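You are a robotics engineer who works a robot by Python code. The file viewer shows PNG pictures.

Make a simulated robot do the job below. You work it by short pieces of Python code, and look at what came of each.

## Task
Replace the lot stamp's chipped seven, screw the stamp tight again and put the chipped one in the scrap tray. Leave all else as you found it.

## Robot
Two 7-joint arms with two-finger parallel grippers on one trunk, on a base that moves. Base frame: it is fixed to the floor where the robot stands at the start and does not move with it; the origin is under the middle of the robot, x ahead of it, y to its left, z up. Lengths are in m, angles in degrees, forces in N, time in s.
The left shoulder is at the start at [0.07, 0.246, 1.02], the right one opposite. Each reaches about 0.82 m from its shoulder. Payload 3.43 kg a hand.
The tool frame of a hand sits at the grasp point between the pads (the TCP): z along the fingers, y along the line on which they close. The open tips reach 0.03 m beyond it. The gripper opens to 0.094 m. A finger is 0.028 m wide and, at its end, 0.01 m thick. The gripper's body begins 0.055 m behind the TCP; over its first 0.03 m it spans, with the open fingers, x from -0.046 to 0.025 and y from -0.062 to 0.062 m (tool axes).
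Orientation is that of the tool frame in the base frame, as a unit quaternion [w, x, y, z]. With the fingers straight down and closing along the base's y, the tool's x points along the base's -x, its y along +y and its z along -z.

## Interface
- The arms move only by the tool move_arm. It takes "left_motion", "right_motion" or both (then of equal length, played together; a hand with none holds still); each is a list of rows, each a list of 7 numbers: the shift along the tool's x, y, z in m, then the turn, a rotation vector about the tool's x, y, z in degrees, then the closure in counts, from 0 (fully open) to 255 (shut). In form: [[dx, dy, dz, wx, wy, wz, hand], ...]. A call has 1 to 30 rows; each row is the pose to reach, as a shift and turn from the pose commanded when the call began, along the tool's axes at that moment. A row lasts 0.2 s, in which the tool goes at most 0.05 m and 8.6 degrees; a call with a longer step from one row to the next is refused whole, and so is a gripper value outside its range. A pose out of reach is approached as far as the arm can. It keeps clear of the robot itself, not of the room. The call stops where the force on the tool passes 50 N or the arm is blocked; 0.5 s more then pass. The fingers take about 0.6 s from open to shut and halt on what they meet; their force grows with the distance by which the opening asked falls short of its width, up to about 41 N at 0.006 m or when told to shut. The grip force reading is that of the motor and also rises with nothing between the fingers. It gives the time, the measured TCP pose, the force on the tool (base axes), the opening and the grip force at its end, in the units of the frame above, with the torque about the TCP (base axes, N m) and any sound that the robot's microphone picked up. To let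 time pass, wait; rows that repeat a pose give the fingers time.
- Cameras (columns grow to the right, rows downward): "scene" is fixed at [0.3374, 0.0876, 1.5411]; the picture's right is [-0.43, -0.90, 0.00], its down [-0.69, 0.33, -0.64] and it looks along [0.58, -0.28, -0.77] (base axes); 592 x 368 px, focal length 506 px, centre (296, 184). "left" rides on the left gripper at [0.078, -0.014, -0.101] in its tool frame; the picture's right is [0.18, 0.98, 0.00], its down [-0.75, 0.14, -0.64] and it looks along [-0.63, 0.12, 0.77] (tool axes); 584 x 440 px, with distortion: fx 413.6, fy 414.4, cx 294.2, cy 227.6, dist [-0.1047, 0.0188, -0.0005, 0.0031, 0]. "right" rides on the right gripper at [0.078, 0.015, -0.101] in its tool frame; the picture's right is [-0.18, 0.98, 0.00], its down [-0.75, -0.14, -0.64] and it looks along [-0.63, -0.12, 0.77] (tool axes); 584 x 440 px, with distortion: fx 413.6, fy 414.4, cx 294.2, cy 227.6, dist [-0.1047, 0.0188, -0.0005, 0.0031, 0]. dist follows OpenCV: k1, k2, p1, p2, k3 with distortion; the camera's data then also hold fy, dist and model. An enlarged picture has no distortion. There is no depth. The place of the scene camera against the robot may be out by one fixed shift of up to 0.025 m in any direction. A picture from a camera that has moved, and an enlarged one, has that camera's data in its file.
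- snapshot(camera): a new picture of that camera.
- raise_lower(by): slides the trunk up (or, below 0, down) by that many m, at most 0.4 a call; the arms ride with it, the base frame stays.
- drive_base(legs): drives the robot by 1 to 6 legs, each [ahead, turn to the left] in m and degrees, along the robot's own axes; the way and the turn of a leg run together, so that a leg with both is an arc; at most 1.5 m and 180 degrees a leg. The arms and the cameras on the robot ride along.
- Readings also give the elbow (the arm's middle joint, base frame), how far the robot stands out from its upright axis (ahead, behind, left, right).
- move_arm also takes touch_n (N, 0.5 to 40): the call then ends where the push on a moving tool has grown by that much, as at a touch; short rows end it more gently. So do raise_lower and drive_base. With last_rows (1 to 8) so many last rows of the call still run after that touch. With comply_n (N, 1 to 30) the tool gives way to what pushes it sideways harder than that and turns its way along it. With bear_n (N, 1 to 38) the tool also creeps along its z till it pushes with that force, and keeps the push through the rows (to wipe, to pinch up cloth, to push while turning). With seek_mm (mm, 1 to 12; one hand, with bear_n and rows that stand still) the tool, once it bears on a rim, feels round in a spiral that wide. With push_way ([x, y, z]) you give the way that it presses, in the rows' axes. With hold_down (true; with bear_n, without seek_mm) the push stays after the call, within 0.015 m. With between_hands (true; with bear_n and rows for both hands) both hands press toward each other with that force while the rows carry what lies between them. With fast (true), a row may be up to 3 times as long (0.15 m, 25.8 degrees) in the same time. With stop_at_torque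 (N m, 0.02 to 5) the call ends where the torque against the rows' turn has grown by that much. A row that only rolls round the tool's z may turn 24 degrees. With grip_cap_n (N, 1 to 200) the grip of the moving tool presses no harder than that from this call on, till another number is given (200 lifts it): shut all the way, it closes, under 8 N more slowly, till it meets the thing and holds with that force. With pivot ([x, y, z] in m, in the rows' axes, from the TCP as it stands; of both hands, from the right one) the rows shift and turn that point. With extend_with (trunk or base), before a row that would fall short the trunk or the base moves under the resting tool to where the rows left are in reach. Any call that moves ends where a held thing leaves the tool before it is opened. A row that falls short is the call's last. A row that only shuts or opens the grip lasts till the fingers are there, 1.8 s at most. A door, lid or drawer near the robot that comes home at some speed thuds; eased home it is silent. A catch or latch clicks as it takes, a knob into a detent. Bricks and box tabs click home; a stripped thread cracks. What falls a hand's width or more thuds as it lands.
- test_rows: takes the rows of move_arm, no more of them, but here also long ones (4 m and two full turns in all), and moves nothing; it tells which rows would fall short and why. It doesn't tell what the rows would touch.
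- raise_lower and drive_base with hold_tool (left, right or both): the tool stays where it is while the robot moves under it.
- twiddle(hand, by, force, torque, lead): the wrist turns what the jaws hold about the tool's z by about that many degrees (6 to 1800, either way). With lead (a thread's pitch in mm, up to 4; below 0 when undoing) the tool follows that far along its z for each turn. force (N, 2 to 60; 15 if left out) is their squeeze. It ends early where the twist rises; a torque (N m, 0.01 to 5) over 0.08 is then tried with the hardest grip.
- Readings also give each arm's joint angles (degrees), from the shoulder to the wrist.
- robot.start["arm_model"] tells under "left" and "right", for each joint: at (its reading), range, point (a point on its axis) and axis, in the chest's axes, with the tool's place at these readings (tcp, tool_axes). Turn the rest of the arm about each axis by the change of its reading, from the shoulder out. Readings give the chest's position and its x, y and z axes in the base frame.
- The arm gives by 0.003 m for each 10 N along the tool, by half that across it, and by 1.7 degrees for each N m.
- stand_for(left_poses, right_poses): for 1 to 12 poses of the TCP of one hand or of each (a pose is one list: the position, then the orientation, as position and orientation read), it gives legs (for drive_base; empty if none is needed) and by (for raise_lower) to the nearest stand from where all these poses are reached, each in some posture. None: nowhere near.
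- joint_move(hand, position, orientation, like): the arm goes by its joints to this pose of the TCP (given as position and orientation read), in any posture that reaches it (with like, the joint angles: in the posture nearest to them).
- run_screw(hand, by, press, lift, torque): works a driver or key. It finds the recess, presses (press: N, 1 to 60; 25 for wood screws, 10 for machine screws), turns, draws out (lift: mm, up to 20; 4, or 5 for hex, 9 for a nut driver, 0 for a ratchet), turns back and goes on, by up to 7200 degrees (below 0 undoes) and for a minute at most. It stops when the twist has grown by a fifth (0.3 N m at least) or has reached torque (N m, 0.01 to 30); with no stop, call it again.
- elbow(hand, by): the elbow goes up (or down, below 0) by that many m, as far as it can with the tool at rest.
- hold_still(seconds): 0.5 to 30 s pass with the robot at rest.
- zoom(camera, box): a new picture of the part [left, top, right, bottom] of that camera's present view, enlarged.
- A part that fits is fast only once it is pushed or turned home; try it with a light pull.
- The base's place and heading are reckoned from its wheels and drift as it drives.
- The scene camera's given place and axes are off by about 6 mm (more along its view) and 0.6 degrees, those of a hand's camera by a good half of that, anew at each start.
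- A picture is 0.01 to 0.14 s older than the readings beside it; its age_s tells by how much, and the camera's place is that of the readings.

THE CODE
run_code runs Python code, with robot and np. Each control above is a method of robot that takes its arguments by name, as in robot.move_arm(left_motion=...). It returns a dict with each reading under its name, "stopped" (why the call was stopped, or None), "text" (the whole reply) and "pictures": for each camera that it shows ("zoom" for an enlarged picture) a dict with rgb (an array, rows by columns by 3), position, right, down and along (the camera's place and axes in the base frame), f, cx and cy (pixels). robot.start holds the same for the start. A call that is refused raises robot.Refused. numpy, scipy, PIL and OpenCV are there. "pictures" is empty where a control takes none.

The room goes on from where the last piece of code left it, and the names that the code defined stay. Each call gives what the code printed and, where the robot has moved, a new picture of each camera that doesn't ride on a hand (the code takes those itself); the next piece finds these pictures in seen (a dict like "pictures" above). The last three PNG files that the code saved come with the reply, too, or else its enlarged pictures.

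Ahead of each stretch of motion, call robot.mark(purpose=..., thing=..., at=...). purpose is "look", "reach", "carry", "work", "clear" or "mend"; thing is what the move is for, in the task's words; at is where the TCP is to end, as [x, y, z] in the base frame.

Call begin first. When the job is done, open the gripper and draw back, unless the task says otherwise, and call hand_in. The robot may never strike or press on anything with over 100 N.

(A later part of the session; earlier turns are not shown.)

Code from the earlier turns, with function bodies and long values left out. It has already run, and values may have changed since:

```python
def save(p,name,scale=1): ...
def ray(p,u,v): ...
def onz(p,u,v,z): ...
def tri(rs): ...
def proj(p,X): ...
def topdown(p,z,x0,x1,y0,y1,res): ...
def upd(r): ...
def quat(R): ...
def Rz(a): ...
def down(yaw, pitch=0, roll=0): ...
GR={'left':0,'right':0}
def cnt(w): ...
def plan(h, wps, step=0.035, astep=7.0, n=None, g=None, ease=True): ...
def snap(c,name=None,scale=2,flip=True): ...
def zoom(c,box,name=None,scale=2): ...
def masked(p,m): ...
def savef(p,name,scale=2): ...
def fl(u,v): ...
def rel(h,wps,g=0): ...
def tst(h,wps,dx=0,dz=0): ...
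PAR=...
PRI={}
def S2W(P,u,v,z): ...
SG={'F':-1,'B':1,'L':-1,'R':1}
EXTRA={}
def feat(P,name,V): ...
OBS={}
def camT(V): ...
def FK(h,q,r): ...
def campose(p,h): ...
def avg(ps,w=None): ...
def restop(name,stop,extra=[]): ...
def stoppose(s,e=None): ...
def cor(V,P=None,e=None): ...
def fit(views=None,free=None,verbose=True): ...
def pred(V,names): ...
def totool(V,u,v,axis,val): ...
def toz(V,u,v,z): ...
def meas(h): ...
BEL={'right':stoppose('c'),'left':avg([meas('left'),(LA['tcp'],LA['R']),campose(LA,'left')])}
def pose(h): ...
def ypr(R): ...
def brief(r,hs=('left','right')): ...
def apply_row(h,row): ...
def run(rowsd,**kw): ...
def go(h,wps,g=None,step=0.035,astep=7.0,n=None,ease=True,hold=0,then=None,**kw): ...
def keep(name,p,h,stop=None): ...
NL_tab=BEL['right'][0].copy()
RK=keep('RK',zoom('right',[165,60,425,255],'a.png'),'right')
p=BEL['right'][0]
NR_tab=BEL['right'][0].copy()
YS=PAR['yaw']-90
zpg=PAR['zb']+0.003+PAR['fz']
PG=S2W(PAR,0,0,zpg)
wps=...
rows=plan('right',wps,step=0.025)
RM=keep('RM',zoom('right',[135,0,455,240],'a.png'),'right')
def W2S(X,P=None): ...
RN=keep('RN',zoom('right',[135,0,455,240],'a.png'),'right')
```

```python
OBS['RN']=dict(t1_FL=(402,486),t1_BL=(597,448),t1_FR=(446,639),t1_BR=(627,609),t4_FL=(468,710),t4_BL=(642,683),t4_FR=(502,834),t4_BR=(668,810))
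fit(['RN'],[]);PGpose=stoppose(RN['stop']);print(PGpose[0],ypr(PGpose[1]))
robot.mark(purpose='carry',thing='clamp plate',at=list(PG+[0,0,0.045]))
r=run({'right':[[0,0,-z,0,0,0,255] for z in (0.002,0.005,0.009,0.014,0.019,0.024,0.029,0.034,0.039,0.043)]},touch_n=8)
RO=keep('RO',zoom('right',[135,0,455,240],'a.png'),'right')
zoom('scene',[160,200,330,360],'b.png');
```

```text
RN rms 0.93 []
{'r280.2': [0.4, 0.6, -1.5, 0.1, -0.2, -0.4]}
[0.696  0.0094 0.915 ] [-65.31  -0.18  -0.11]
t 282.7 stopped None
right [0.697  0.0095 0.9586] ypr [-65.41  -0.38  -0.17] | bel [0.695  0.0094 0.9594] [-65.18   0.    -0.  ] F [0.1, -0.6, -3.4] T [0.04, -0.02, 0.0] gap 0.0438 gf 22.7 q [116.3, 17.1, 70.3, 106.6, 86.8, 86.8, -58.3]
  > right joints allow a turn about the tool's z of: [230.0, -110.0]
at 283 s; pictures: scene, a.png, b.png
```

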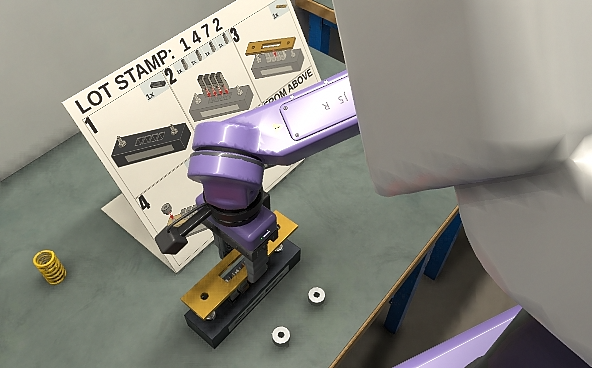

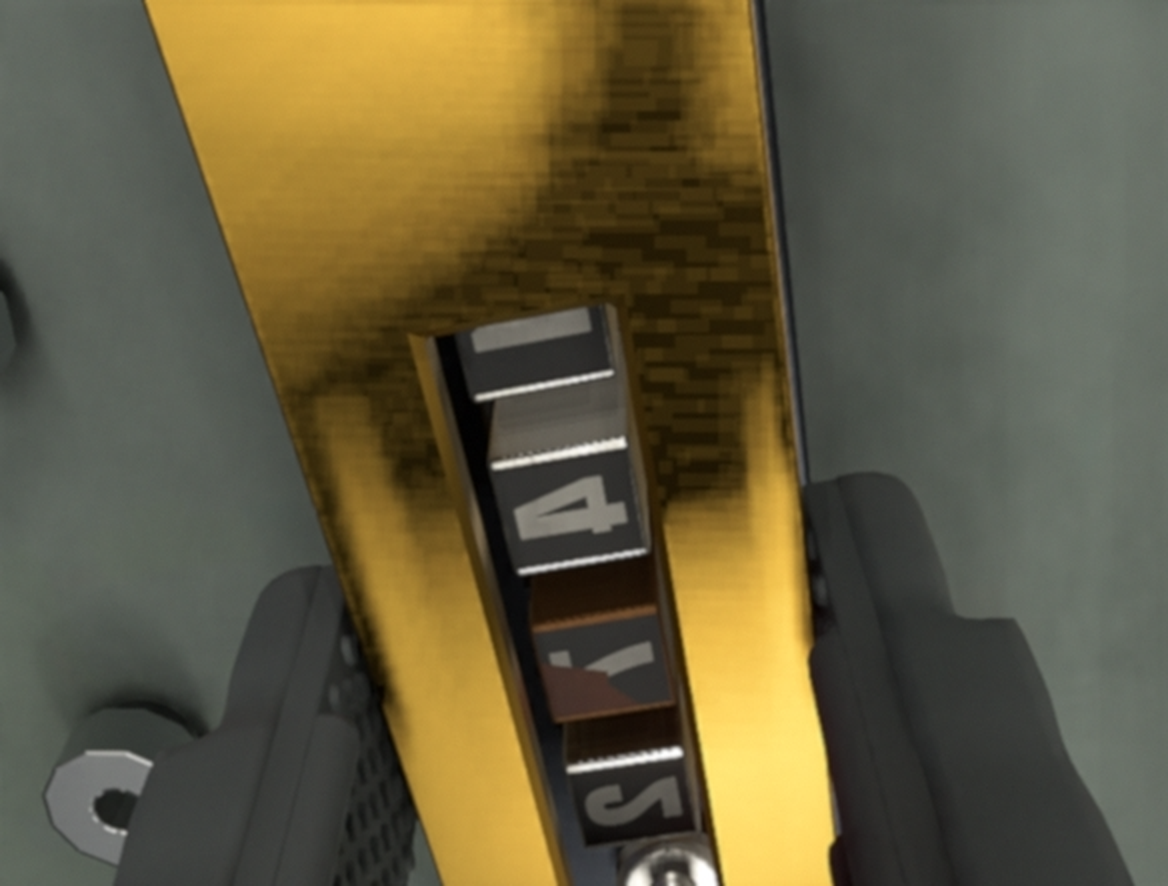

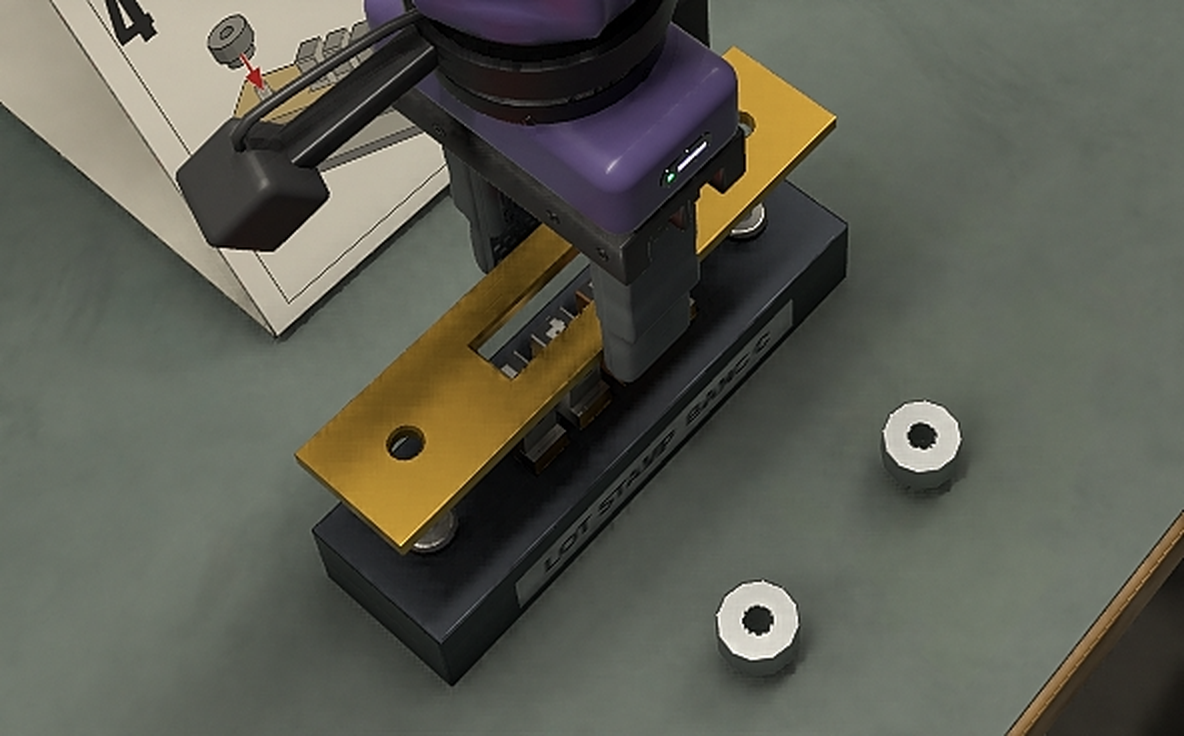

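```python
PARK=S2W(PAR,0.31,-0.07,0.955)
T1=np.array([0.665,0.065,1.07])
wl=[(T1,down(-12,-12))];wr=[(S2W(PAR,0.05,-0.015,0.968),down(YS)),(PARK,down(YS))]
n=16
rl=plan('left',wl,n=n,g=cnt(0.06));rr_=plan('right',wr,n=n)
print(robot.test_rows(left_motion=rl,right_motion=rr_)['text'])
def tilt_pose(top,yaw,th=35,half=0.0125):
    # TCP so that the fingers' low corner dips over a type's top, within +-half of its middle
    t=np.radians(th);d=2*half/(np.tan(t)+1/np.tan(t));ua=-half+d*np.tan(t)
    R=down(yaw,-th);ah=Rz(yaw).apply([1,0,0])
    apex=np.array(top)+ua*ah-[0,0,d]
    return apex-R.apply([0.014,0,PAR['fz']]),R
top7=S2W(PAR,0.5*PAR['pitch'],0,PAR['zt'])
G7=tilt_pose(top7,YS);print(G7[0],W2S(G7[0]))
GRk=tilt_pose([0.92,0.44,0.919],34-270)
TR=np.array([0.585,0.17,0.94])
seq=[(T1,down(-12,-12)),(G7[0]+[0,0,.04],G7[1]),G7,(G7[0]+[0,0,.08],G7[1]),(TR,down(-65,-35)),([0.72,0.3,1.05],down(-150,-25)),(GRk[0]+[0,0,.08],GRk[1]),GRk,(GRk[0]+[0,0,.08],GRk[1]),([0.72,0.25,1.03],down(-150,-35)),(G7[0]+[0,0,.08],G7[1])]
print(robot.test_rows(left_motion=rel('left',seq))['text'])
```

```text
every row is in reach
[ 0.7093 -0.0216  0.9244] [ 0.0341 -0.      0.9244]
left hand would fall short: row 1, 2, 3, 4, 5, 6, 7, 10, 11 (row 1: the arm would meet the other arm; short by 0.072 m and 15.0 degrees; no clear posture reaches the last pose from here; it does with the base 0.2 m ahead and 0.0 to the left; with extend_with the robot looks for a place from which the rows are in reach)
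at 283 s; pictures: scene
```

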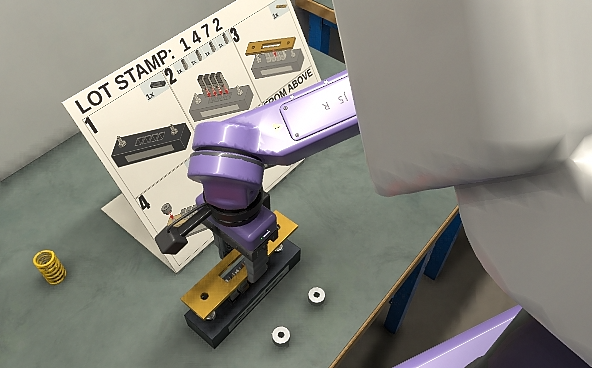

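```python
robot.mark(purpose='reach',thing='chipped seven',at=list(G7[0]))
r=run({'left':rl,'right':rr_})
print(robot.test_rows(left_motion=rel('left',seq))['text'])
LB0=keep('LB0',snap('left','a.png'),'left')
zoom('scene',[175,222,310,352],'b.png');
```

```text
t 286.5 stopped None
left [0.6663 0.0633 1.0697] ypr [-12.22  -0.14 -12.11] | bel [0.665 0.065 1.07 ] [-12.  -0. -12.] F [0.3, 0.7, -0.1] T [0.02, 0.01, 0.02] gap 0.06 gf 0.0 q [127.1, 30.7, 74.1, 109.2, -12.7, -109.8, 95.4]
right [ 0.7622 -0.3018  0.9551] ypr [-65.35  -0.28  -0.23] | bel [ 0.7616 -0.3014  0.955 ] [-65.18   0.    -0.  ] F [-0.3, -0.4, -3.1] T [0.0, 0.01, -0.01] gap 0.0438 gf 22.5 q [130.8, 62.3, 46.7, 111.3, 76.7, 94.1, -102.3]
  > left joints allow a turn about the tool's z of: [320.0, -130.0]
  > right joints allow a turn about the tool's z of: [280.0, -70.0]
every row is in reach
at 286 s; pictures: scene, a.png, b.png
```

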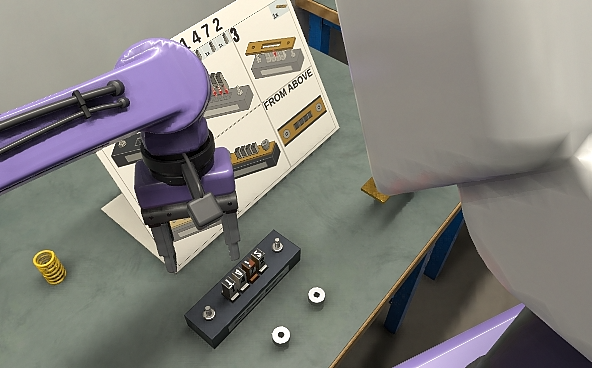

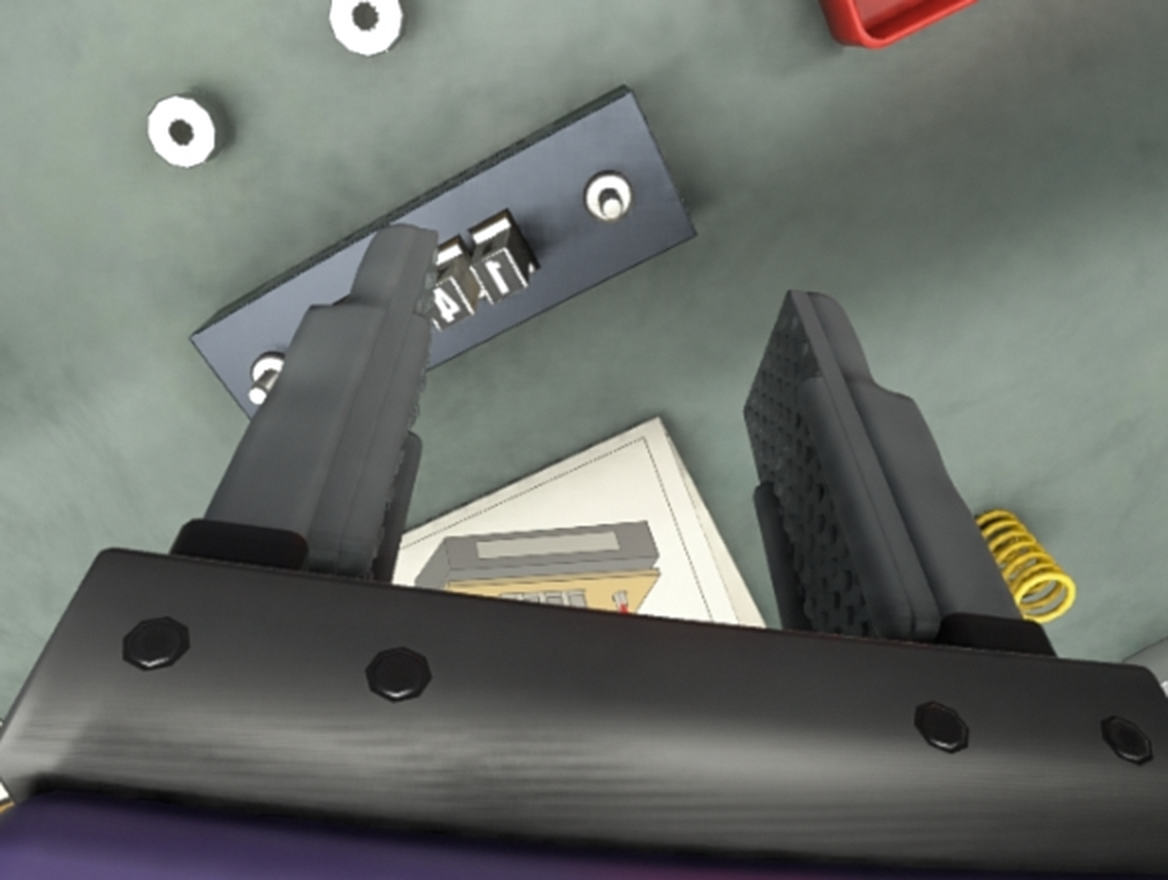

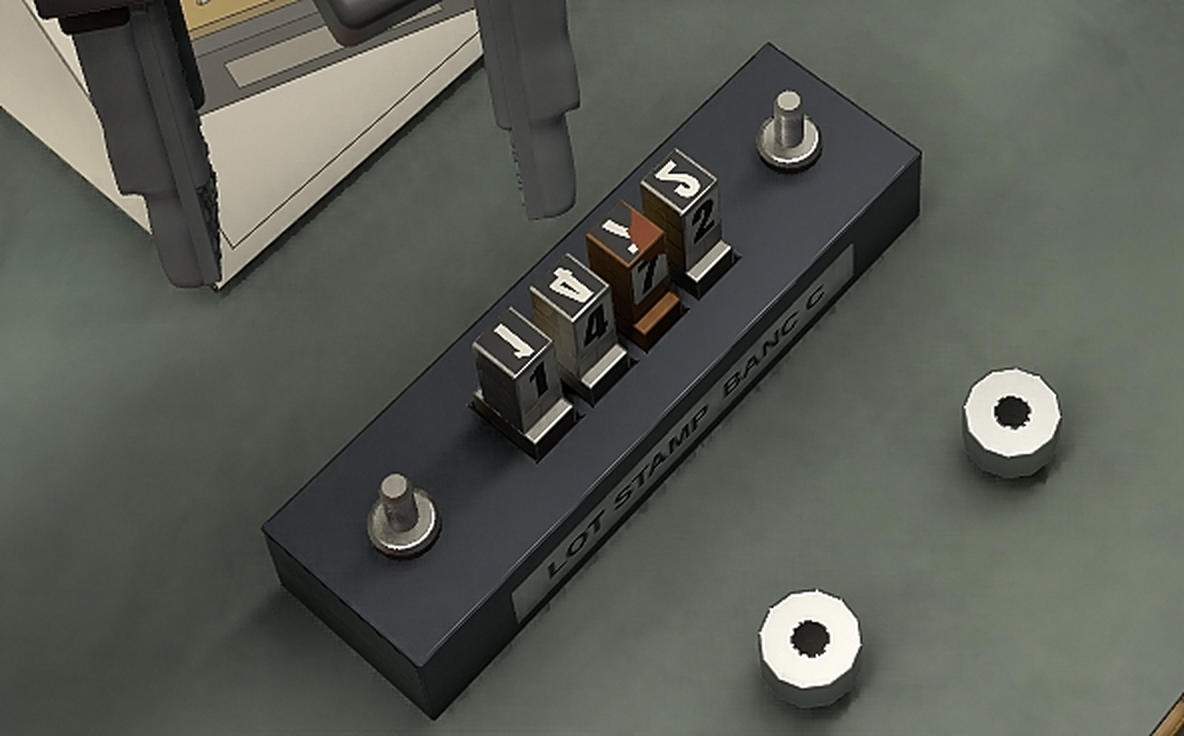

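```python
LB=keep('LB',zoom('left',[65,0,365,225],'a.png'),'left')
LB1=keep('LB1',zoom('left',[200,90,420,255],'b.png'),'left')
print(pred(LB,['t1_FL','t1_BL','t1_FR','t1_BR','t4_FL','t4_BL','bt_FL','bt_BL','bt_FR','bb_FL','bb_FR','fin_FL']))
print(pred(LB1,['t1_FL','t1_BL','t1_FR','t1_BR','t4_FL','t4_BL','bt_BL','fin_FL','fin_FR','fin_BR']))
```

```text
{'t1_FL': [729.5, 511.7], 't1_BL': [769.0, 582.6], 't1_FR': [664.6, 545.5], 't1_BR': [705.3, 615.1], 't4_FL': [630.8, 563.2], 't4_BL': [672.0, 632.0], 'bt_FL': [963.4, 218.1], 'bt_BL': [1082.7, 489.6], 'bt_FR': [133.2, 670.0], 'bb_FL': [951.2, 205.4], 'bb_FR': [194.6, 619.3], 'fin_FL': [596.8, 481.8]}
{'t1_FL': [255.4, 192.4], 't1_BL': [311.7, 293.5], 't1_FR': [162.9, 240.6], 't1_BR': [220.8, 339.8], 't4_FL': [114.6, 265.8], 't4_BL': [173.4, 364.0], 'bt_BL': [759.0, 160.9], 'fin_FL': [66.1, 149.7], 'fin_FR': [982.4, 307.1], 'fin_BR': [863.2, 629.8]}
at 286 s; pictures: a.png, b.png
```

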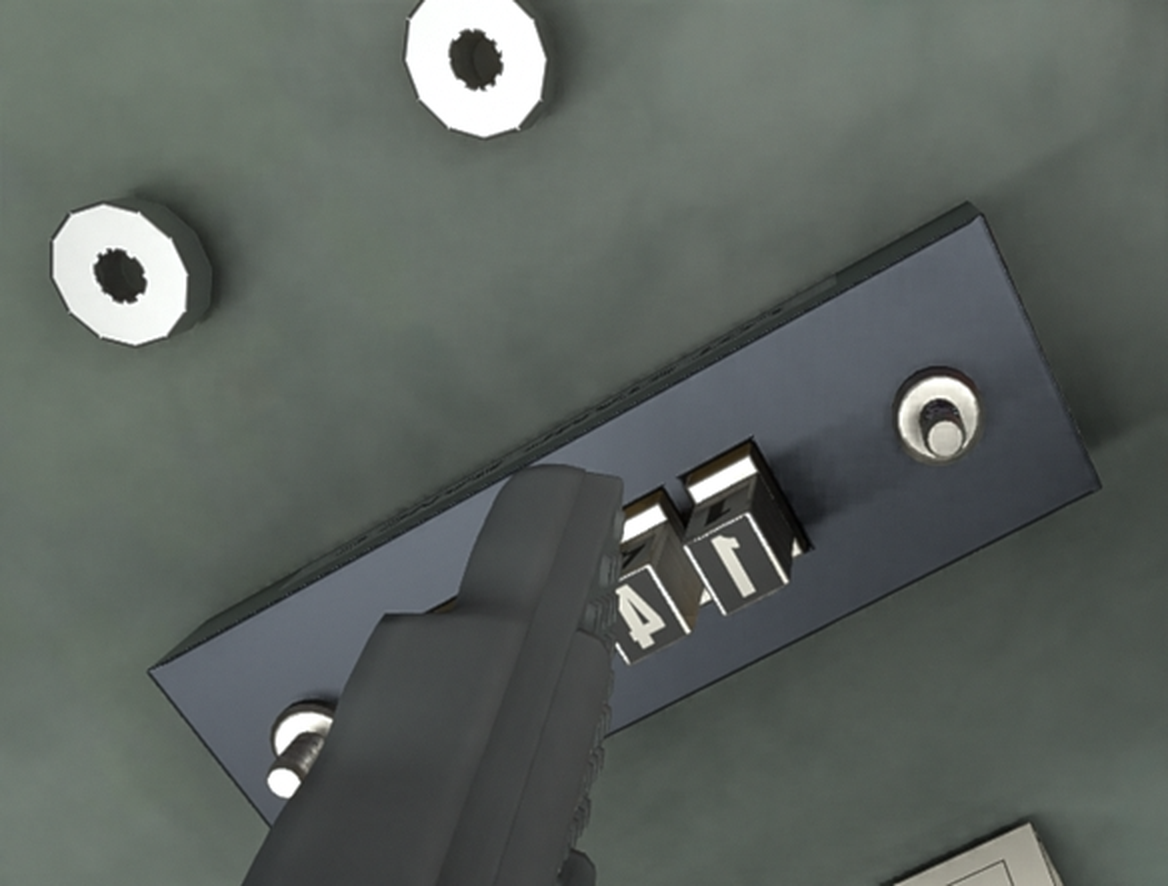

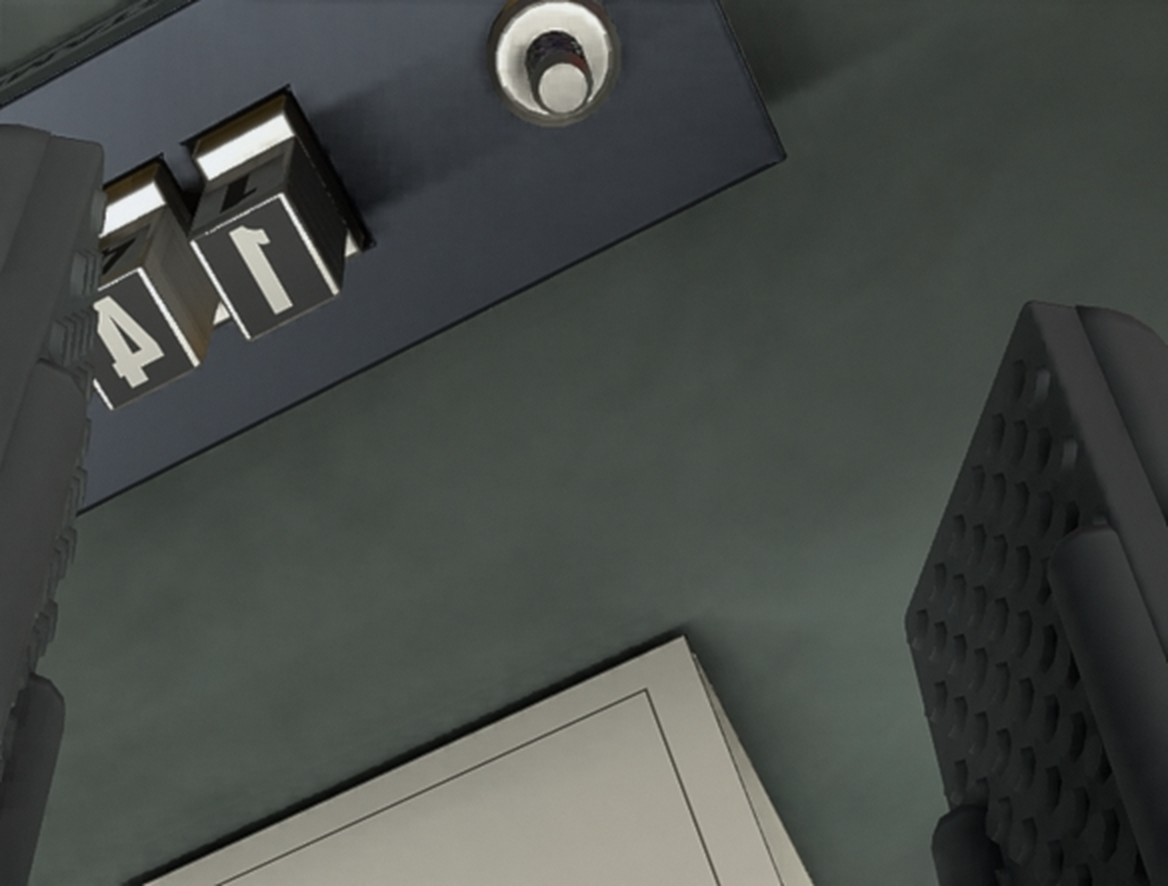

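```python
PAR.update(zs=0.906,aLx=NL_tab[0],aLy=NL_tab[1],aRx=NR_tab[0],aRy=NR_tab[1],nh=0.02)
PRI.update(aLx=(NL_tab[0],.001),aLy=(NL_tab[1],.001),aRx=(NR_tab[0],.001),aRy=(NR_tab[1],.001),nh=(.02,.0005))
EXTRA['st']=lambda P,k,V:S2W(P,SG[k[1]]*P['nd'],0,P['zs'])
EXTRA['tab']=lambda P,k,V:np.array([P['a'+k[1]+'x'],P['a'+k[1]+'y'],P['z0']+P['nh']])
OBS['LB']=dict(bt_FL=(984,215),bt_BL=(1102,488),bt_FR=(148,671),bb_FL=(968,201),st_L=(945,438),st_R=(284,782),tab_L=(476,60),tab_R=(120,275))
OBS['LB1']=dict(t1_FL=(283,192),t1_BL=(341,292),t1_FR=(190,241),t1_BR=(249,341),t4_FL=(141,266),t4_BL=(201,364),t4_BR=(112,410),bt_BL=(787,157),st_L=(564,88),fin_FL=(103,143),fin_FR=(1028,299),fin_BR=(903,626))
OBS['SA'].update(st_L=(395,487),st_R=(789,102),bt_BR=(769,42),tab_L=(810,638),tab_R=(1012,412))
fit()
BEL['left']=stoppose(LB['stop']);print(BEL['left'][0],ypr(BEL['left'][1]))
YS=PAR['yaw']-90
top7=S2W(PAR,0.5*PAR['pitch'],0,PAR['zt']);G7=tilt_pose(top7,YS)
r=go('left',[(G7[0]+[-0.008,0.015,0.075],down(-55,-31)),(G7[0]+[0,0,0.032],G7[1])],g=cnt(0.036),step=0.025)
LC0=keep('LC0',snap('left','b.png'),'left')
LC=keep('LC',zoom('left',[160,30,440,240],'a.png'),'left')
print(pred(LC,['t1_FL','t4_FL','t4_BL','t7_FL','t7_BR','t2_FR','t2_BR','fin_FL','fin_FR','st_R']))
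```

```text
cx=0.6951(0.0003) cy=0.0096(0.0003) yaw=24.8477(0.1170) zt=0.9206(0.0014) zn=0.9163(0.0014) zp=0.8966(0.0014) zb=0.8845(0.0015) z0=0.8512(0.0016) pitch=0.0200(0.0001) hu=0.0066(0.0000) hv=0.0071(0.0000) nd=0.0719(0.0002) pl=0.0944(0.0002) pw=0.0216(0.0001) bl=0.0944(0.0003) bw=0.0276(0.0001) fw=0.0139(0.0001) fz=0.0293(0.0013) fy=0.0479(0.0002) rightx=0.0027(0.0004) righty=-0.0015(0.0003) rightz=0.0005(0.0013) righta=-0.1146(0.0935) rightb=0.0162(0.1191) rightc=-0.2187(0.1174) leftx=-0.0013(0.0006) lefty=-0.0025(0.0005) leftz=0.0008(0.0014) lefta=-0.0724(0.1743) leftb=-0.0593(0.1945) leftc=0.1383(0.1532) scenex=0.0038(0.0034) sceney=0.0205(0.0032) scenez=0.0060(0.0029) scenea=-0.7705(0.2323) sceneb=0.6136(0.2970) scenec=0.0732(0.1663) zs=0.9083(0.0015) aLx=0.6028(0.0004) aLy=-0.0060(0.0004) aRx=0.6361(0.0004) aRy=-0.0785(0.0005) nh=0.0201(0.0005)
RB rms 0.90 []
RA rms 1.24 []
SA rms 0.94 []
RB1 rms 1.91 []
RB2 rms 2.17 []
RC rms 1.06 []
RC1 rms 1.79 []
RG rms 3.52 [('t1_BL', [8.1, -0.1])]
RI rms 1.09 []
RK rms 0.88 []
RM rms 0.76 []
RN rms 0.87 []
LB rms 0.72 []
LB1 rms 0.62 []
{'a': [0.1, 0.2, -0.2, 0.3, 0.5, -0.5], 'b': [-0.1, -0.5, 0.0, -0.5, -0.3, 0.1], 'c': [0.4, 0.6, 0.3, -0.2, -0.2, -0.7], 'l286.5': [-0.3, -1.0, -0.4, 0.0, -0.1, -0.1], 'r130.8': [0.7, 0.3, -0.5, -0.2, -0.1, 0.8], 'r140.0': [-0.4, -0.0, 1.0, -0.1, -0.2, 1.3], 'r270.3': [0.2, 0.1, -0.0, 0.2, 0.2, -0.1], 'r277.7': [-1.1, -0.2, 0.8, -0.2, 0.1, -0.1], 'r280.2': [0.7, 0.7, -1.1, 0.1, -0.1, -0.3]}
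[0.6654 0.0632 1.0695] [-12.1   -0.09 -12.04]
t 289.2 stopped None
left [ 0.7115 -0.0222  0.9562] ypr [-65.21  -0.11 -35.16] | bel [ 0.7094 -0.0213  0.9568] [-65.15   0.   -35.  ] F [0.1, -0.2, -0.2] T [0.02, 0.0, -0.05] gap 0.036 gf 0.1 q [106.2, -6.4, 70.0, 73.6, -7.5, -141.0, 63.8]
  > left joints allow a turn about the tool's z of: [260.0, -90.0]
{'t1_FL': [580.1, -8.5], 't4_FL': [548.9, 206.9], 't4_BL': [694.9, 233.9], 't7_FL': [518.3, 418.1], 't7_BR': [642.7, 577.7], 't2_FR': [468.9, 759.3], 't2_BR': [612.0, 780.0], 'fin_FL': [400.2, 396.3], 'fin_FR': [836.3, 470.3], 'st_R': [481.6, 1090.9]}
at 289 s; pictures: scene, b.png, a.png
```

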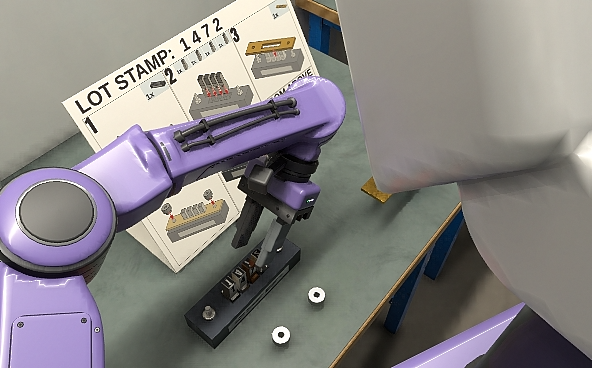

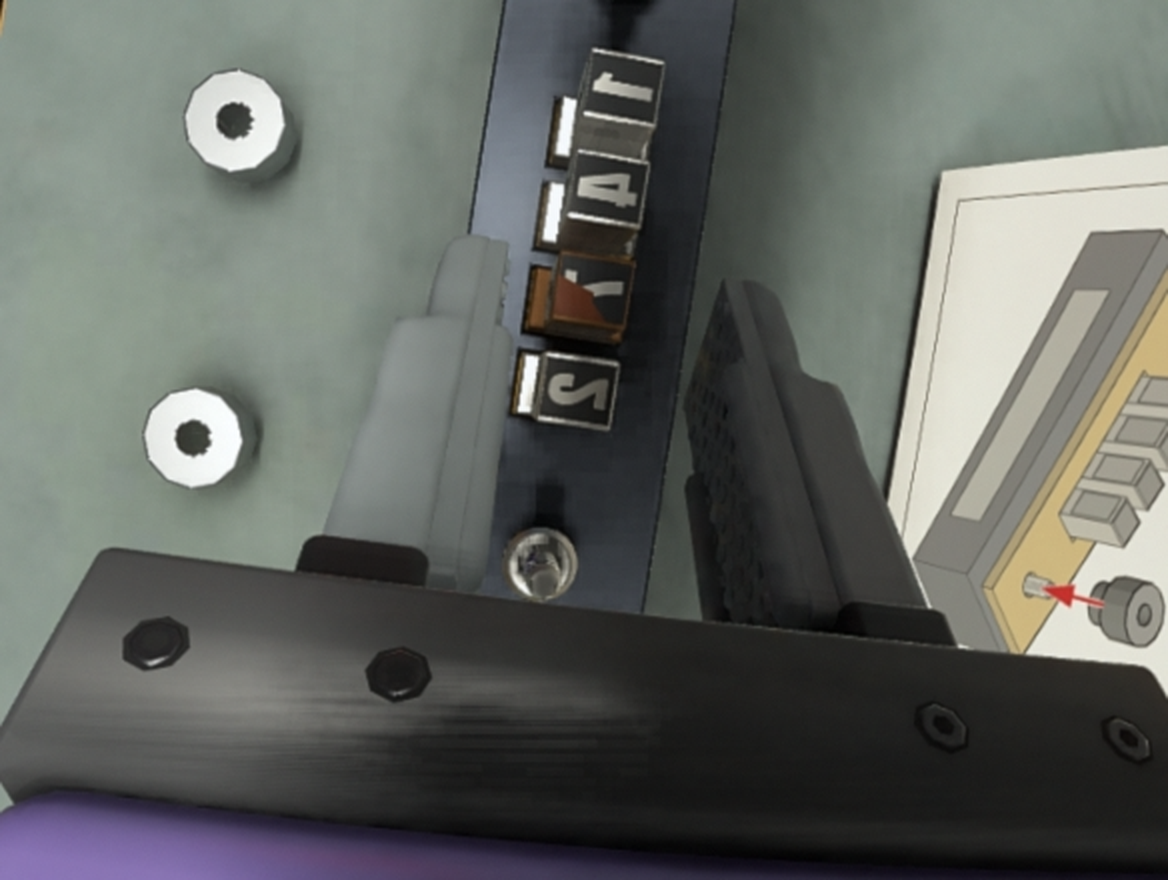

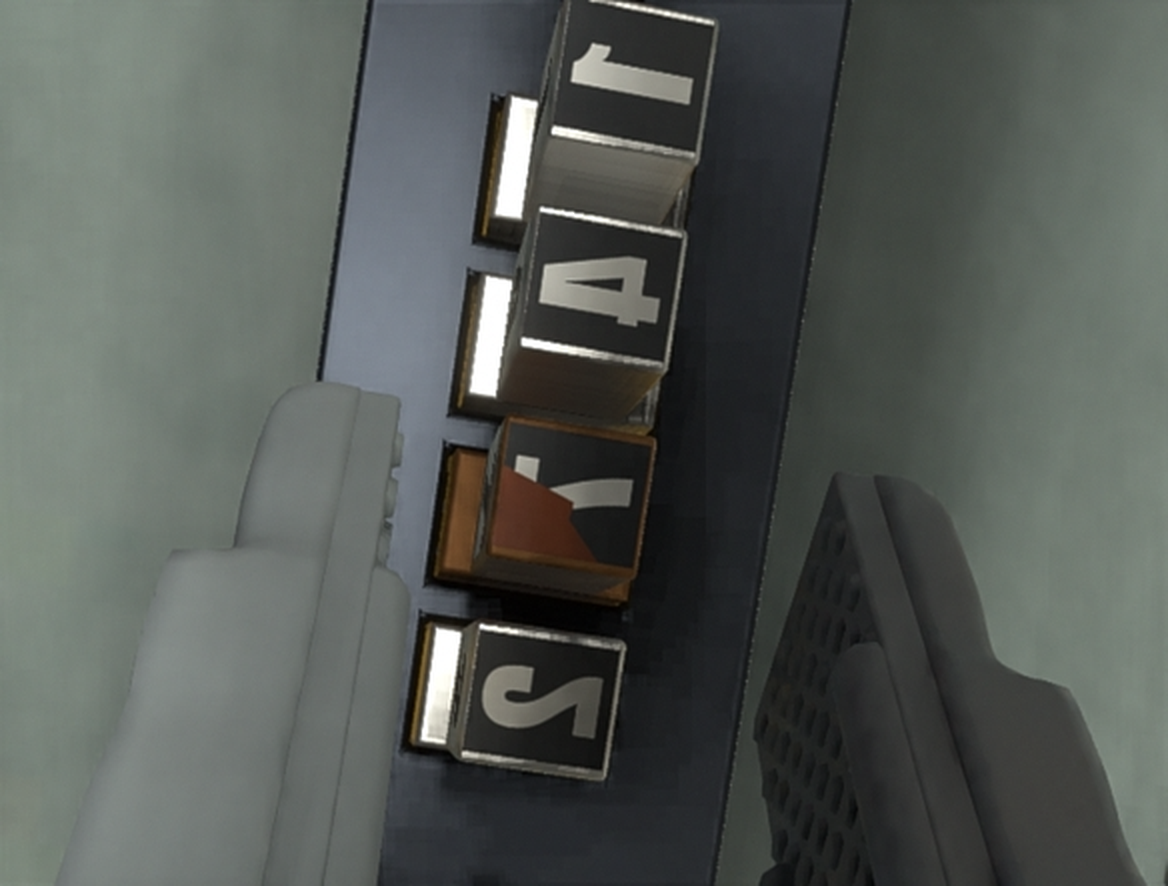

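```python
OBS['LC']=dict(t1_BL=(719,19),t1_FR=(549,137),t1_BR=(698,166),t4_FL=(539,206),t4_BL=(687,232),t4_FR=(518,349),t4_BR=(667,376),t7_FL=(507,416),t7_BL=(656,437),t7_FR=(487,557),t7_BR=(636,579),t2_FL=(476,619),t2_BL=(627,641),t2_FR=(459,760),t2_BR=(606,782),fin_FL=(400,396),fin_FR=(836,471),fin_BR=(753,735))
OBS['LC0']=dict(tab_L=(235,120),tab_R=(194,438),st_R=(542,582),fin_FL=(507,241),fin_FR=(724,279))
fit()
BEL['left']=stoppose(LC['stop']);print(BEL['left'][0],ypr(BEL['left'][1]))
YS=PAR['yaw']-90
top7=S2W(PAR,0.5*PAR['pitch'],0,PAR['zt']);G7=tilt_pose(top7,YS);print(G7[0])
for uv in [(443,439),(423,585),(468,268),(447,415),(628,617)]: print(W2S(toz(LC,*uv,PAR['zb'])))
for uv in [(456,453),(443,568),(481,456),(470,570)]: print(W2S(toz(LC,*uv,0.8916)))
```

```text
cx=0.6950(0.0003) cy=0.0096(0.0003) yaw=24.8286(0.1114) zt=0.9204(0.0010) zn=0.9161(0.0010) zp=0.8963(0.0010) zb=0.8843(0.0011) z0=0.8507(0.0012) pitch=0.0199(0.0001) hu=0.0066(0.0000) hv=0.0072(0.0000) nd=0.0719(0.0002) pl=0.0944(0.0002) pw=0.0217(0.0001) bl=0.0944(0.0003) bw=0.0276(0.0001) fw=0.0140(0.0001) fz=0.0294(0.0010) fy=0.0478(0.0001) rightx=0.0026(0.0004) righty=-0.0015(0.0003) rightz=0.0005(0.0010) righta=-0.1032(0.0931) rightb=0.0621(0.1165) rightc=-0.1942(0.1130) leftx=-0.0012(0.0006) lefty=-0.0023(0.0005) leftz=0.0011(0.0011) lefta=-0.0394(0.1601) leftb=-0.0648(0.1706) leftc=0.1610(0.1384) scenex=0.0044(0.0033) sceney=0.0200(0.0032) scenez=0.0065(0.0027) scenea=-0.7336(0.2312) sceneb=0.6820(0.2859) scenec=0.0853(0.1630) zs=0.9079(0.0011) aLx=0.6028(0.0004) aLy=-0.0061(0.0004) aRx=0.6361(0.0004) aRy=-0.0786(0.0004) nh=0.0199(0.0004)
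RB rms 1.09 []
RA rms 1.31 []
SA rms 0.99 []
RB1 rms 2.85 [('fin_BL', [1.4, 5.4])]
RB2 rms 1.32 []
RC rms 1.07 []
RC1 rms 1.60 []
RG rms 3.65 [('t1_BL', [8.5, 0.4])]
RI rms 1.12 []
RK rms 0.95 []
RM rms 0.68 []
RN rms 0.96 []
LB rms 0.71 []
LB1 rms 0.94 []
LC rms 2.45 [('t7_BL', [-1.1, 4.9]), ('t2_FL', [3.2, 5.2]), ('t2_BL', [-3.0, 5.5]), ('fin_BR', [0.4, -6.1])]
LC0 rms 1.46 []
{'a': [0.1, 0.2, -0.0, 0.3, 0.5, -0.6], 'b': [-0.0, -0.6, -0.1, -0.5, -0.3, 0.1], 'c': [0.3, 0.5, 0.3, -0.2, -0.1, -0.8], 'l286.5': [-0.4, -1.2, -0.5, 0.3, -0.1, 0.1], 'l289.2': [0.9, 0.4, 0.2, -0.2, 0.2, -0.2], 'r130.8': [0.5, 0.3, -0.6, -0.2, -0.1, 0.9], 'r140.0': [-0.5, -0.1, 0.9, -0.1, -0.1, 1.3], 'r270.3': [0.1, 0.0, -0.1, 0.3, 0.2, -0.2], 'r277.7': [-1.3, -0.3, 0.8, 0.0, 0.2, -0.1], 'r280.2': [0.5, 0.8, -0.9, 0.2, -0.1, -0.4]}
[ 0.7109 -0.0214  0.9567] [-65.17  -0.1  -35.04]
[ 0.7093 -0.0213  0.9247]
[ 0.0013 -0.0126  0.8843]
[ 0.0184 -0.0126  0.8843]
[-0.0185 -0.0125  0.8843]
[-0.0015 -0.0126  0.8843]
[0.0184 0.0121 0.8843]
[ 0.0036 -0.0111  0.8916]
[ 0.0166 -0.0107  0.8916]
[ 0.0035 -0.0082  0.8916]
[ 0.0163 -0.0076  0.8916]
at 289 s; pictures: none, as the robot has not moved
```

```python
for n in ('t4_FR','t4_BR','t7_FL','t7_BL','t7_FR','t7_BR','t2_FL','t2_BL'): print(n,W2S(toz(LC,*OBS['LC'][n],PAR['zt'])))
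top7=S2W(PAR,0.0098,0,PAR['zt']);G7=tilt_pose(top7,YS,half=0.012)
r=go('left',[(G7[0]+[0,0,0.012],G7[1]),G7],g=cnt(0.028),step=0.01,then=255,grip_cap_n=20)
LD=keep('LD',zoom('left',[200,70,400,220],'a.png'),'left')
zoom('scene',[200,225,300,315],'b.png');
```

```text
t4_FR [-0.0031 -0.0072  0.9204]
t4_BR [-0.003   0.0074  0.9204]
t7_FL [ 0.0033 -0.0074  0.9204]
t7_BL [0.0029 0.0072 0.9204]
t7_FR [ 0.0168 -0.0073  0.9204]
t7_BR [0.0166 0.0073 0.9204]
t2_FL [ 0.0228 -0.0075  0.9204]
t2_BL [0.0227 0.0074 0.9204]
t 291.7 stopped None
left [ 0.7102 -0.0204  0.9254] ypr [-64.99   0.02 -35.08] | bel [ 0.7093 -0.0214  0.9252] [-65.17   0.   -35.  ] F [-1.4, -0.4, 0.8] T [0.1, 0.08, 0.03] gap 0.0149 gf 20.9 q [101.3, -5.8, 70.6, 74.0, -13.5, -139.0, 63.7]
  > left joints allow a turn about the tool's z of: [260.0, -100.0]
at 292 s; pictures: scene, a.png, b.png
```

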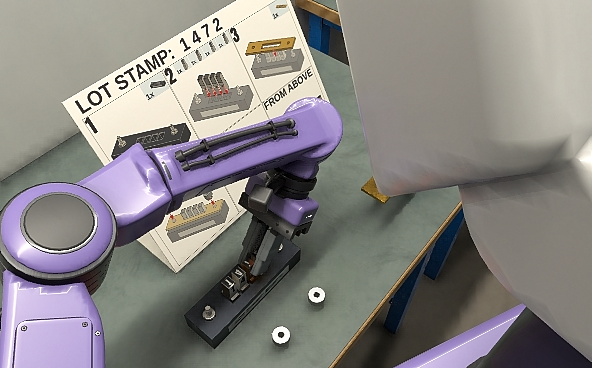

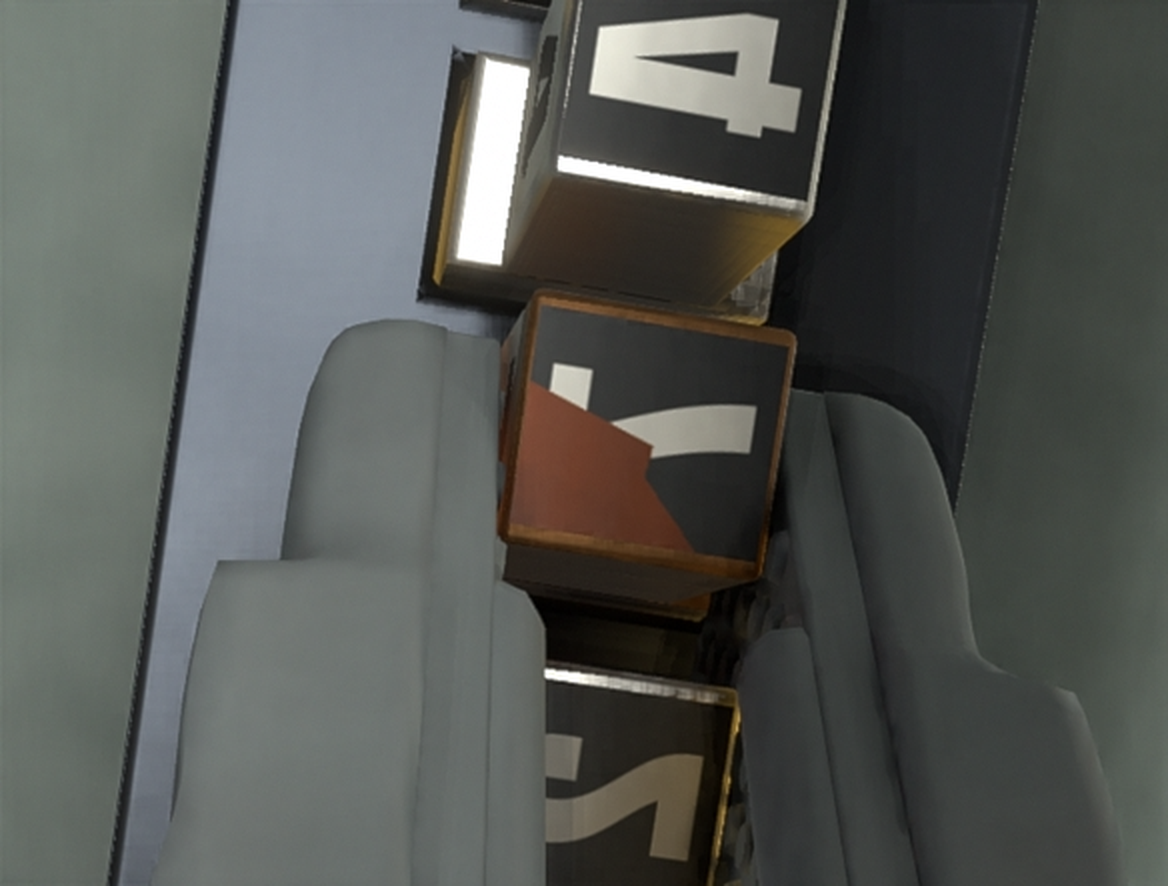

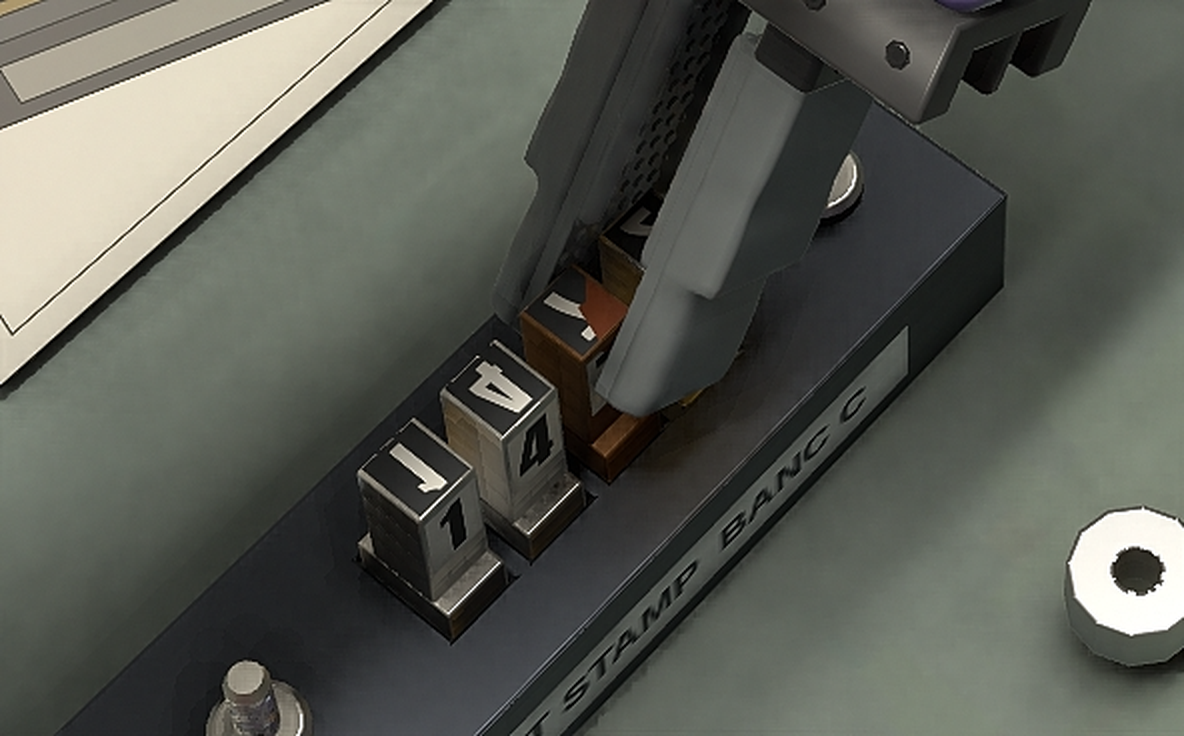

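```python
OBS['LD']=dict(t4_FR=(555,171),t4_BR=(812,217),fin_FL=(499,338))
fit(['LD'],[]);LDpose=stoppose(LD['stop']);print(LDpose[0],ypr(LDpose[1]))
nv=Rz(PAR['yaw']).apply([1,0,0]);uv_=Rz(PAR['yaw']-90).apply([1,0,0])
p=BEL['left'][0]-0.0003*nv
robot.mark(purpose='carry',thing='chipped seven',at=[0.585,0.17,0.93])
r=run({'left':rel('left',[(p+[0,0,z],G7[1]) for z in (0.002,0.005,0.01,0.015,0.02,0.025,0.03,0.035,0.04)],255)},touch_n=10)
LE=keep('LE',zoom('left',[200,70,400,220],'a.png'),'left')
SE=keep('SE',zoom('scene',[200,215,300,305],'b.png'),'scene')
```

```text
LD rms 0.76 []
{'l291.7': [-1.5, 1.7, -0.1, 0.0, 0.0, 0.0]}
[ 0.7088 -0.02    0.9255] [-65.09   0.   -35.01]
t 293.9 stopped None
left [ 0.7103 -0.0203  0.9659] ypr [-65.1    0.05 -34.97] | bel [ 0.709  -0.0215  0.9652] [-65.17   0.   -35.  ] F [0.1, -0.8, -1.9] T [-0.05, 0.03, -0.01] gap 0.0149 gf 21.3 q [108.1, -6.0, 69.7, 74.6, -6.2, -140.4, 63.5]
  > left joints allow a turn about the tool's z of: [260.0, -90.0]
at 294 s; pictures: scene, a.png, b.png
```

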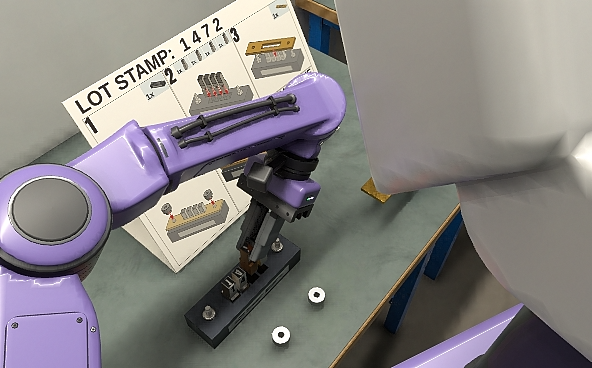

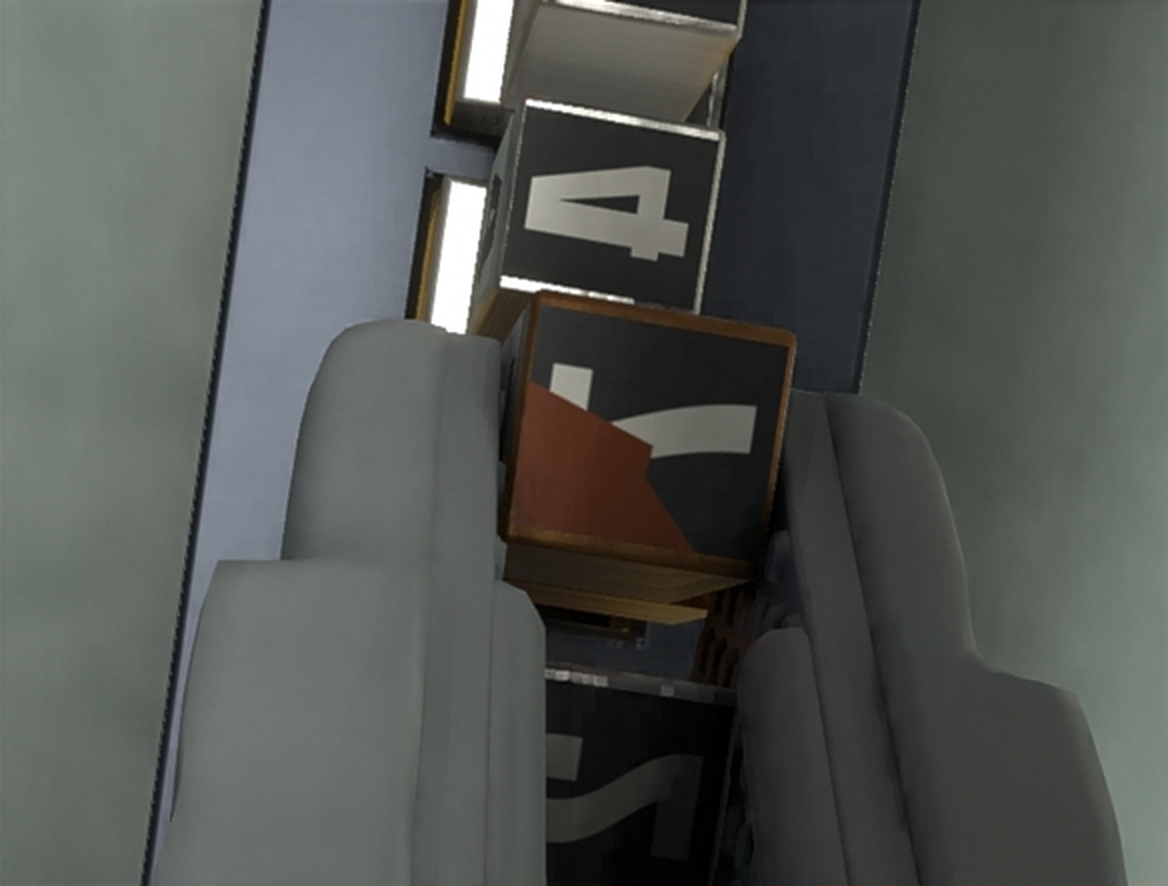

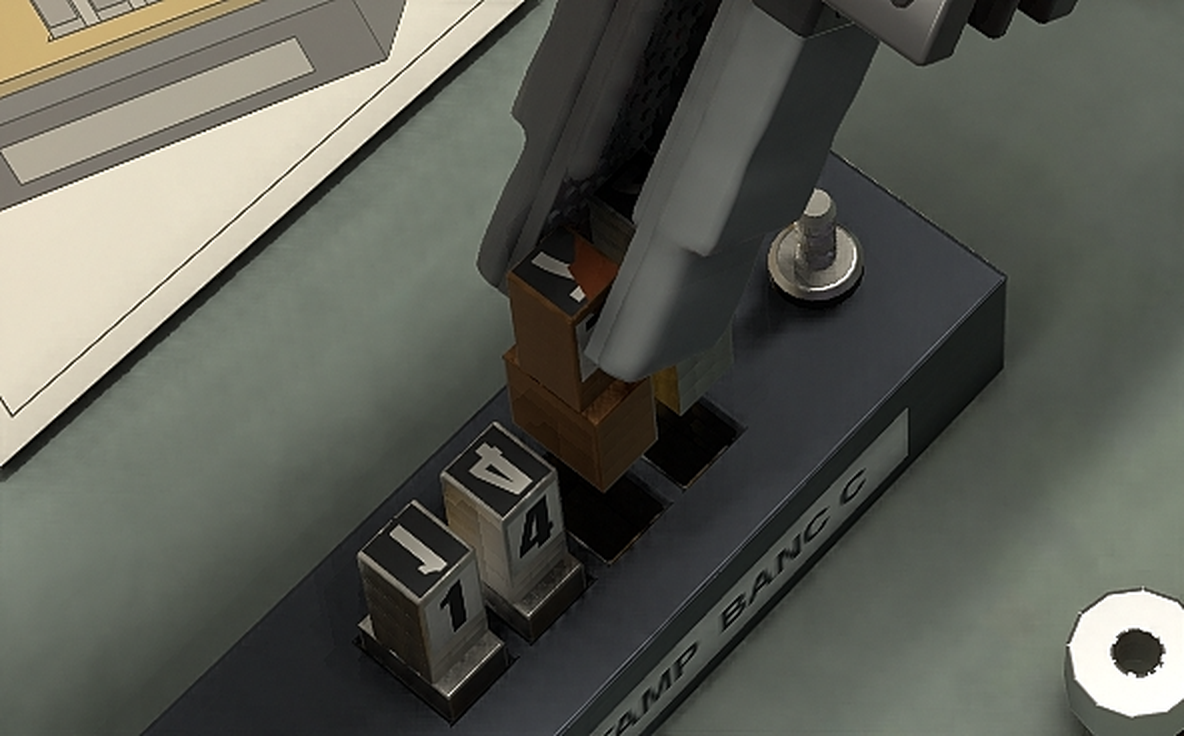

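```python
robot.mark(purpose='mend',thing='type two, lifted along with the chipped seven',at=list(G7[0]))
r=run({'left':rel('left',[(p+[0,0,z],G7[1]) for z in (0.036,0.032,0.028,0.025,0.023,0.021,0.019,0.017,0.015,0.012,0.009,0.006,0.004,0.002,0.001,0.0)],255)},touch_n=4)
LF=keep('LF',zoom('left',[200,70,400,220],'a.png'),'left')
SF=keep('SF',zoom('scene',[200,215,300,305],'b.png'),'scene')
```

```text
t 297.4 stopped None
left [ 0.7107 -0.0204  0.9257] ypr [-65.1    0.05 -34.97] | bel [ 0.709  -0.0215  0.9252] [-65.17   0.   -35.  ] F [0.6, -0.6, -1.2] T [-0.01, -0.02, 0.01] gap 0.0149 gf 21.5 q [101.5, -6.0, 70.0, 74.0, -13.9, -137.9, 62.9]
  > left joints allow a turn about the tool's z of: [260.0, -100.0]
at 297 s; pictures: scene, a.png, b.png
```

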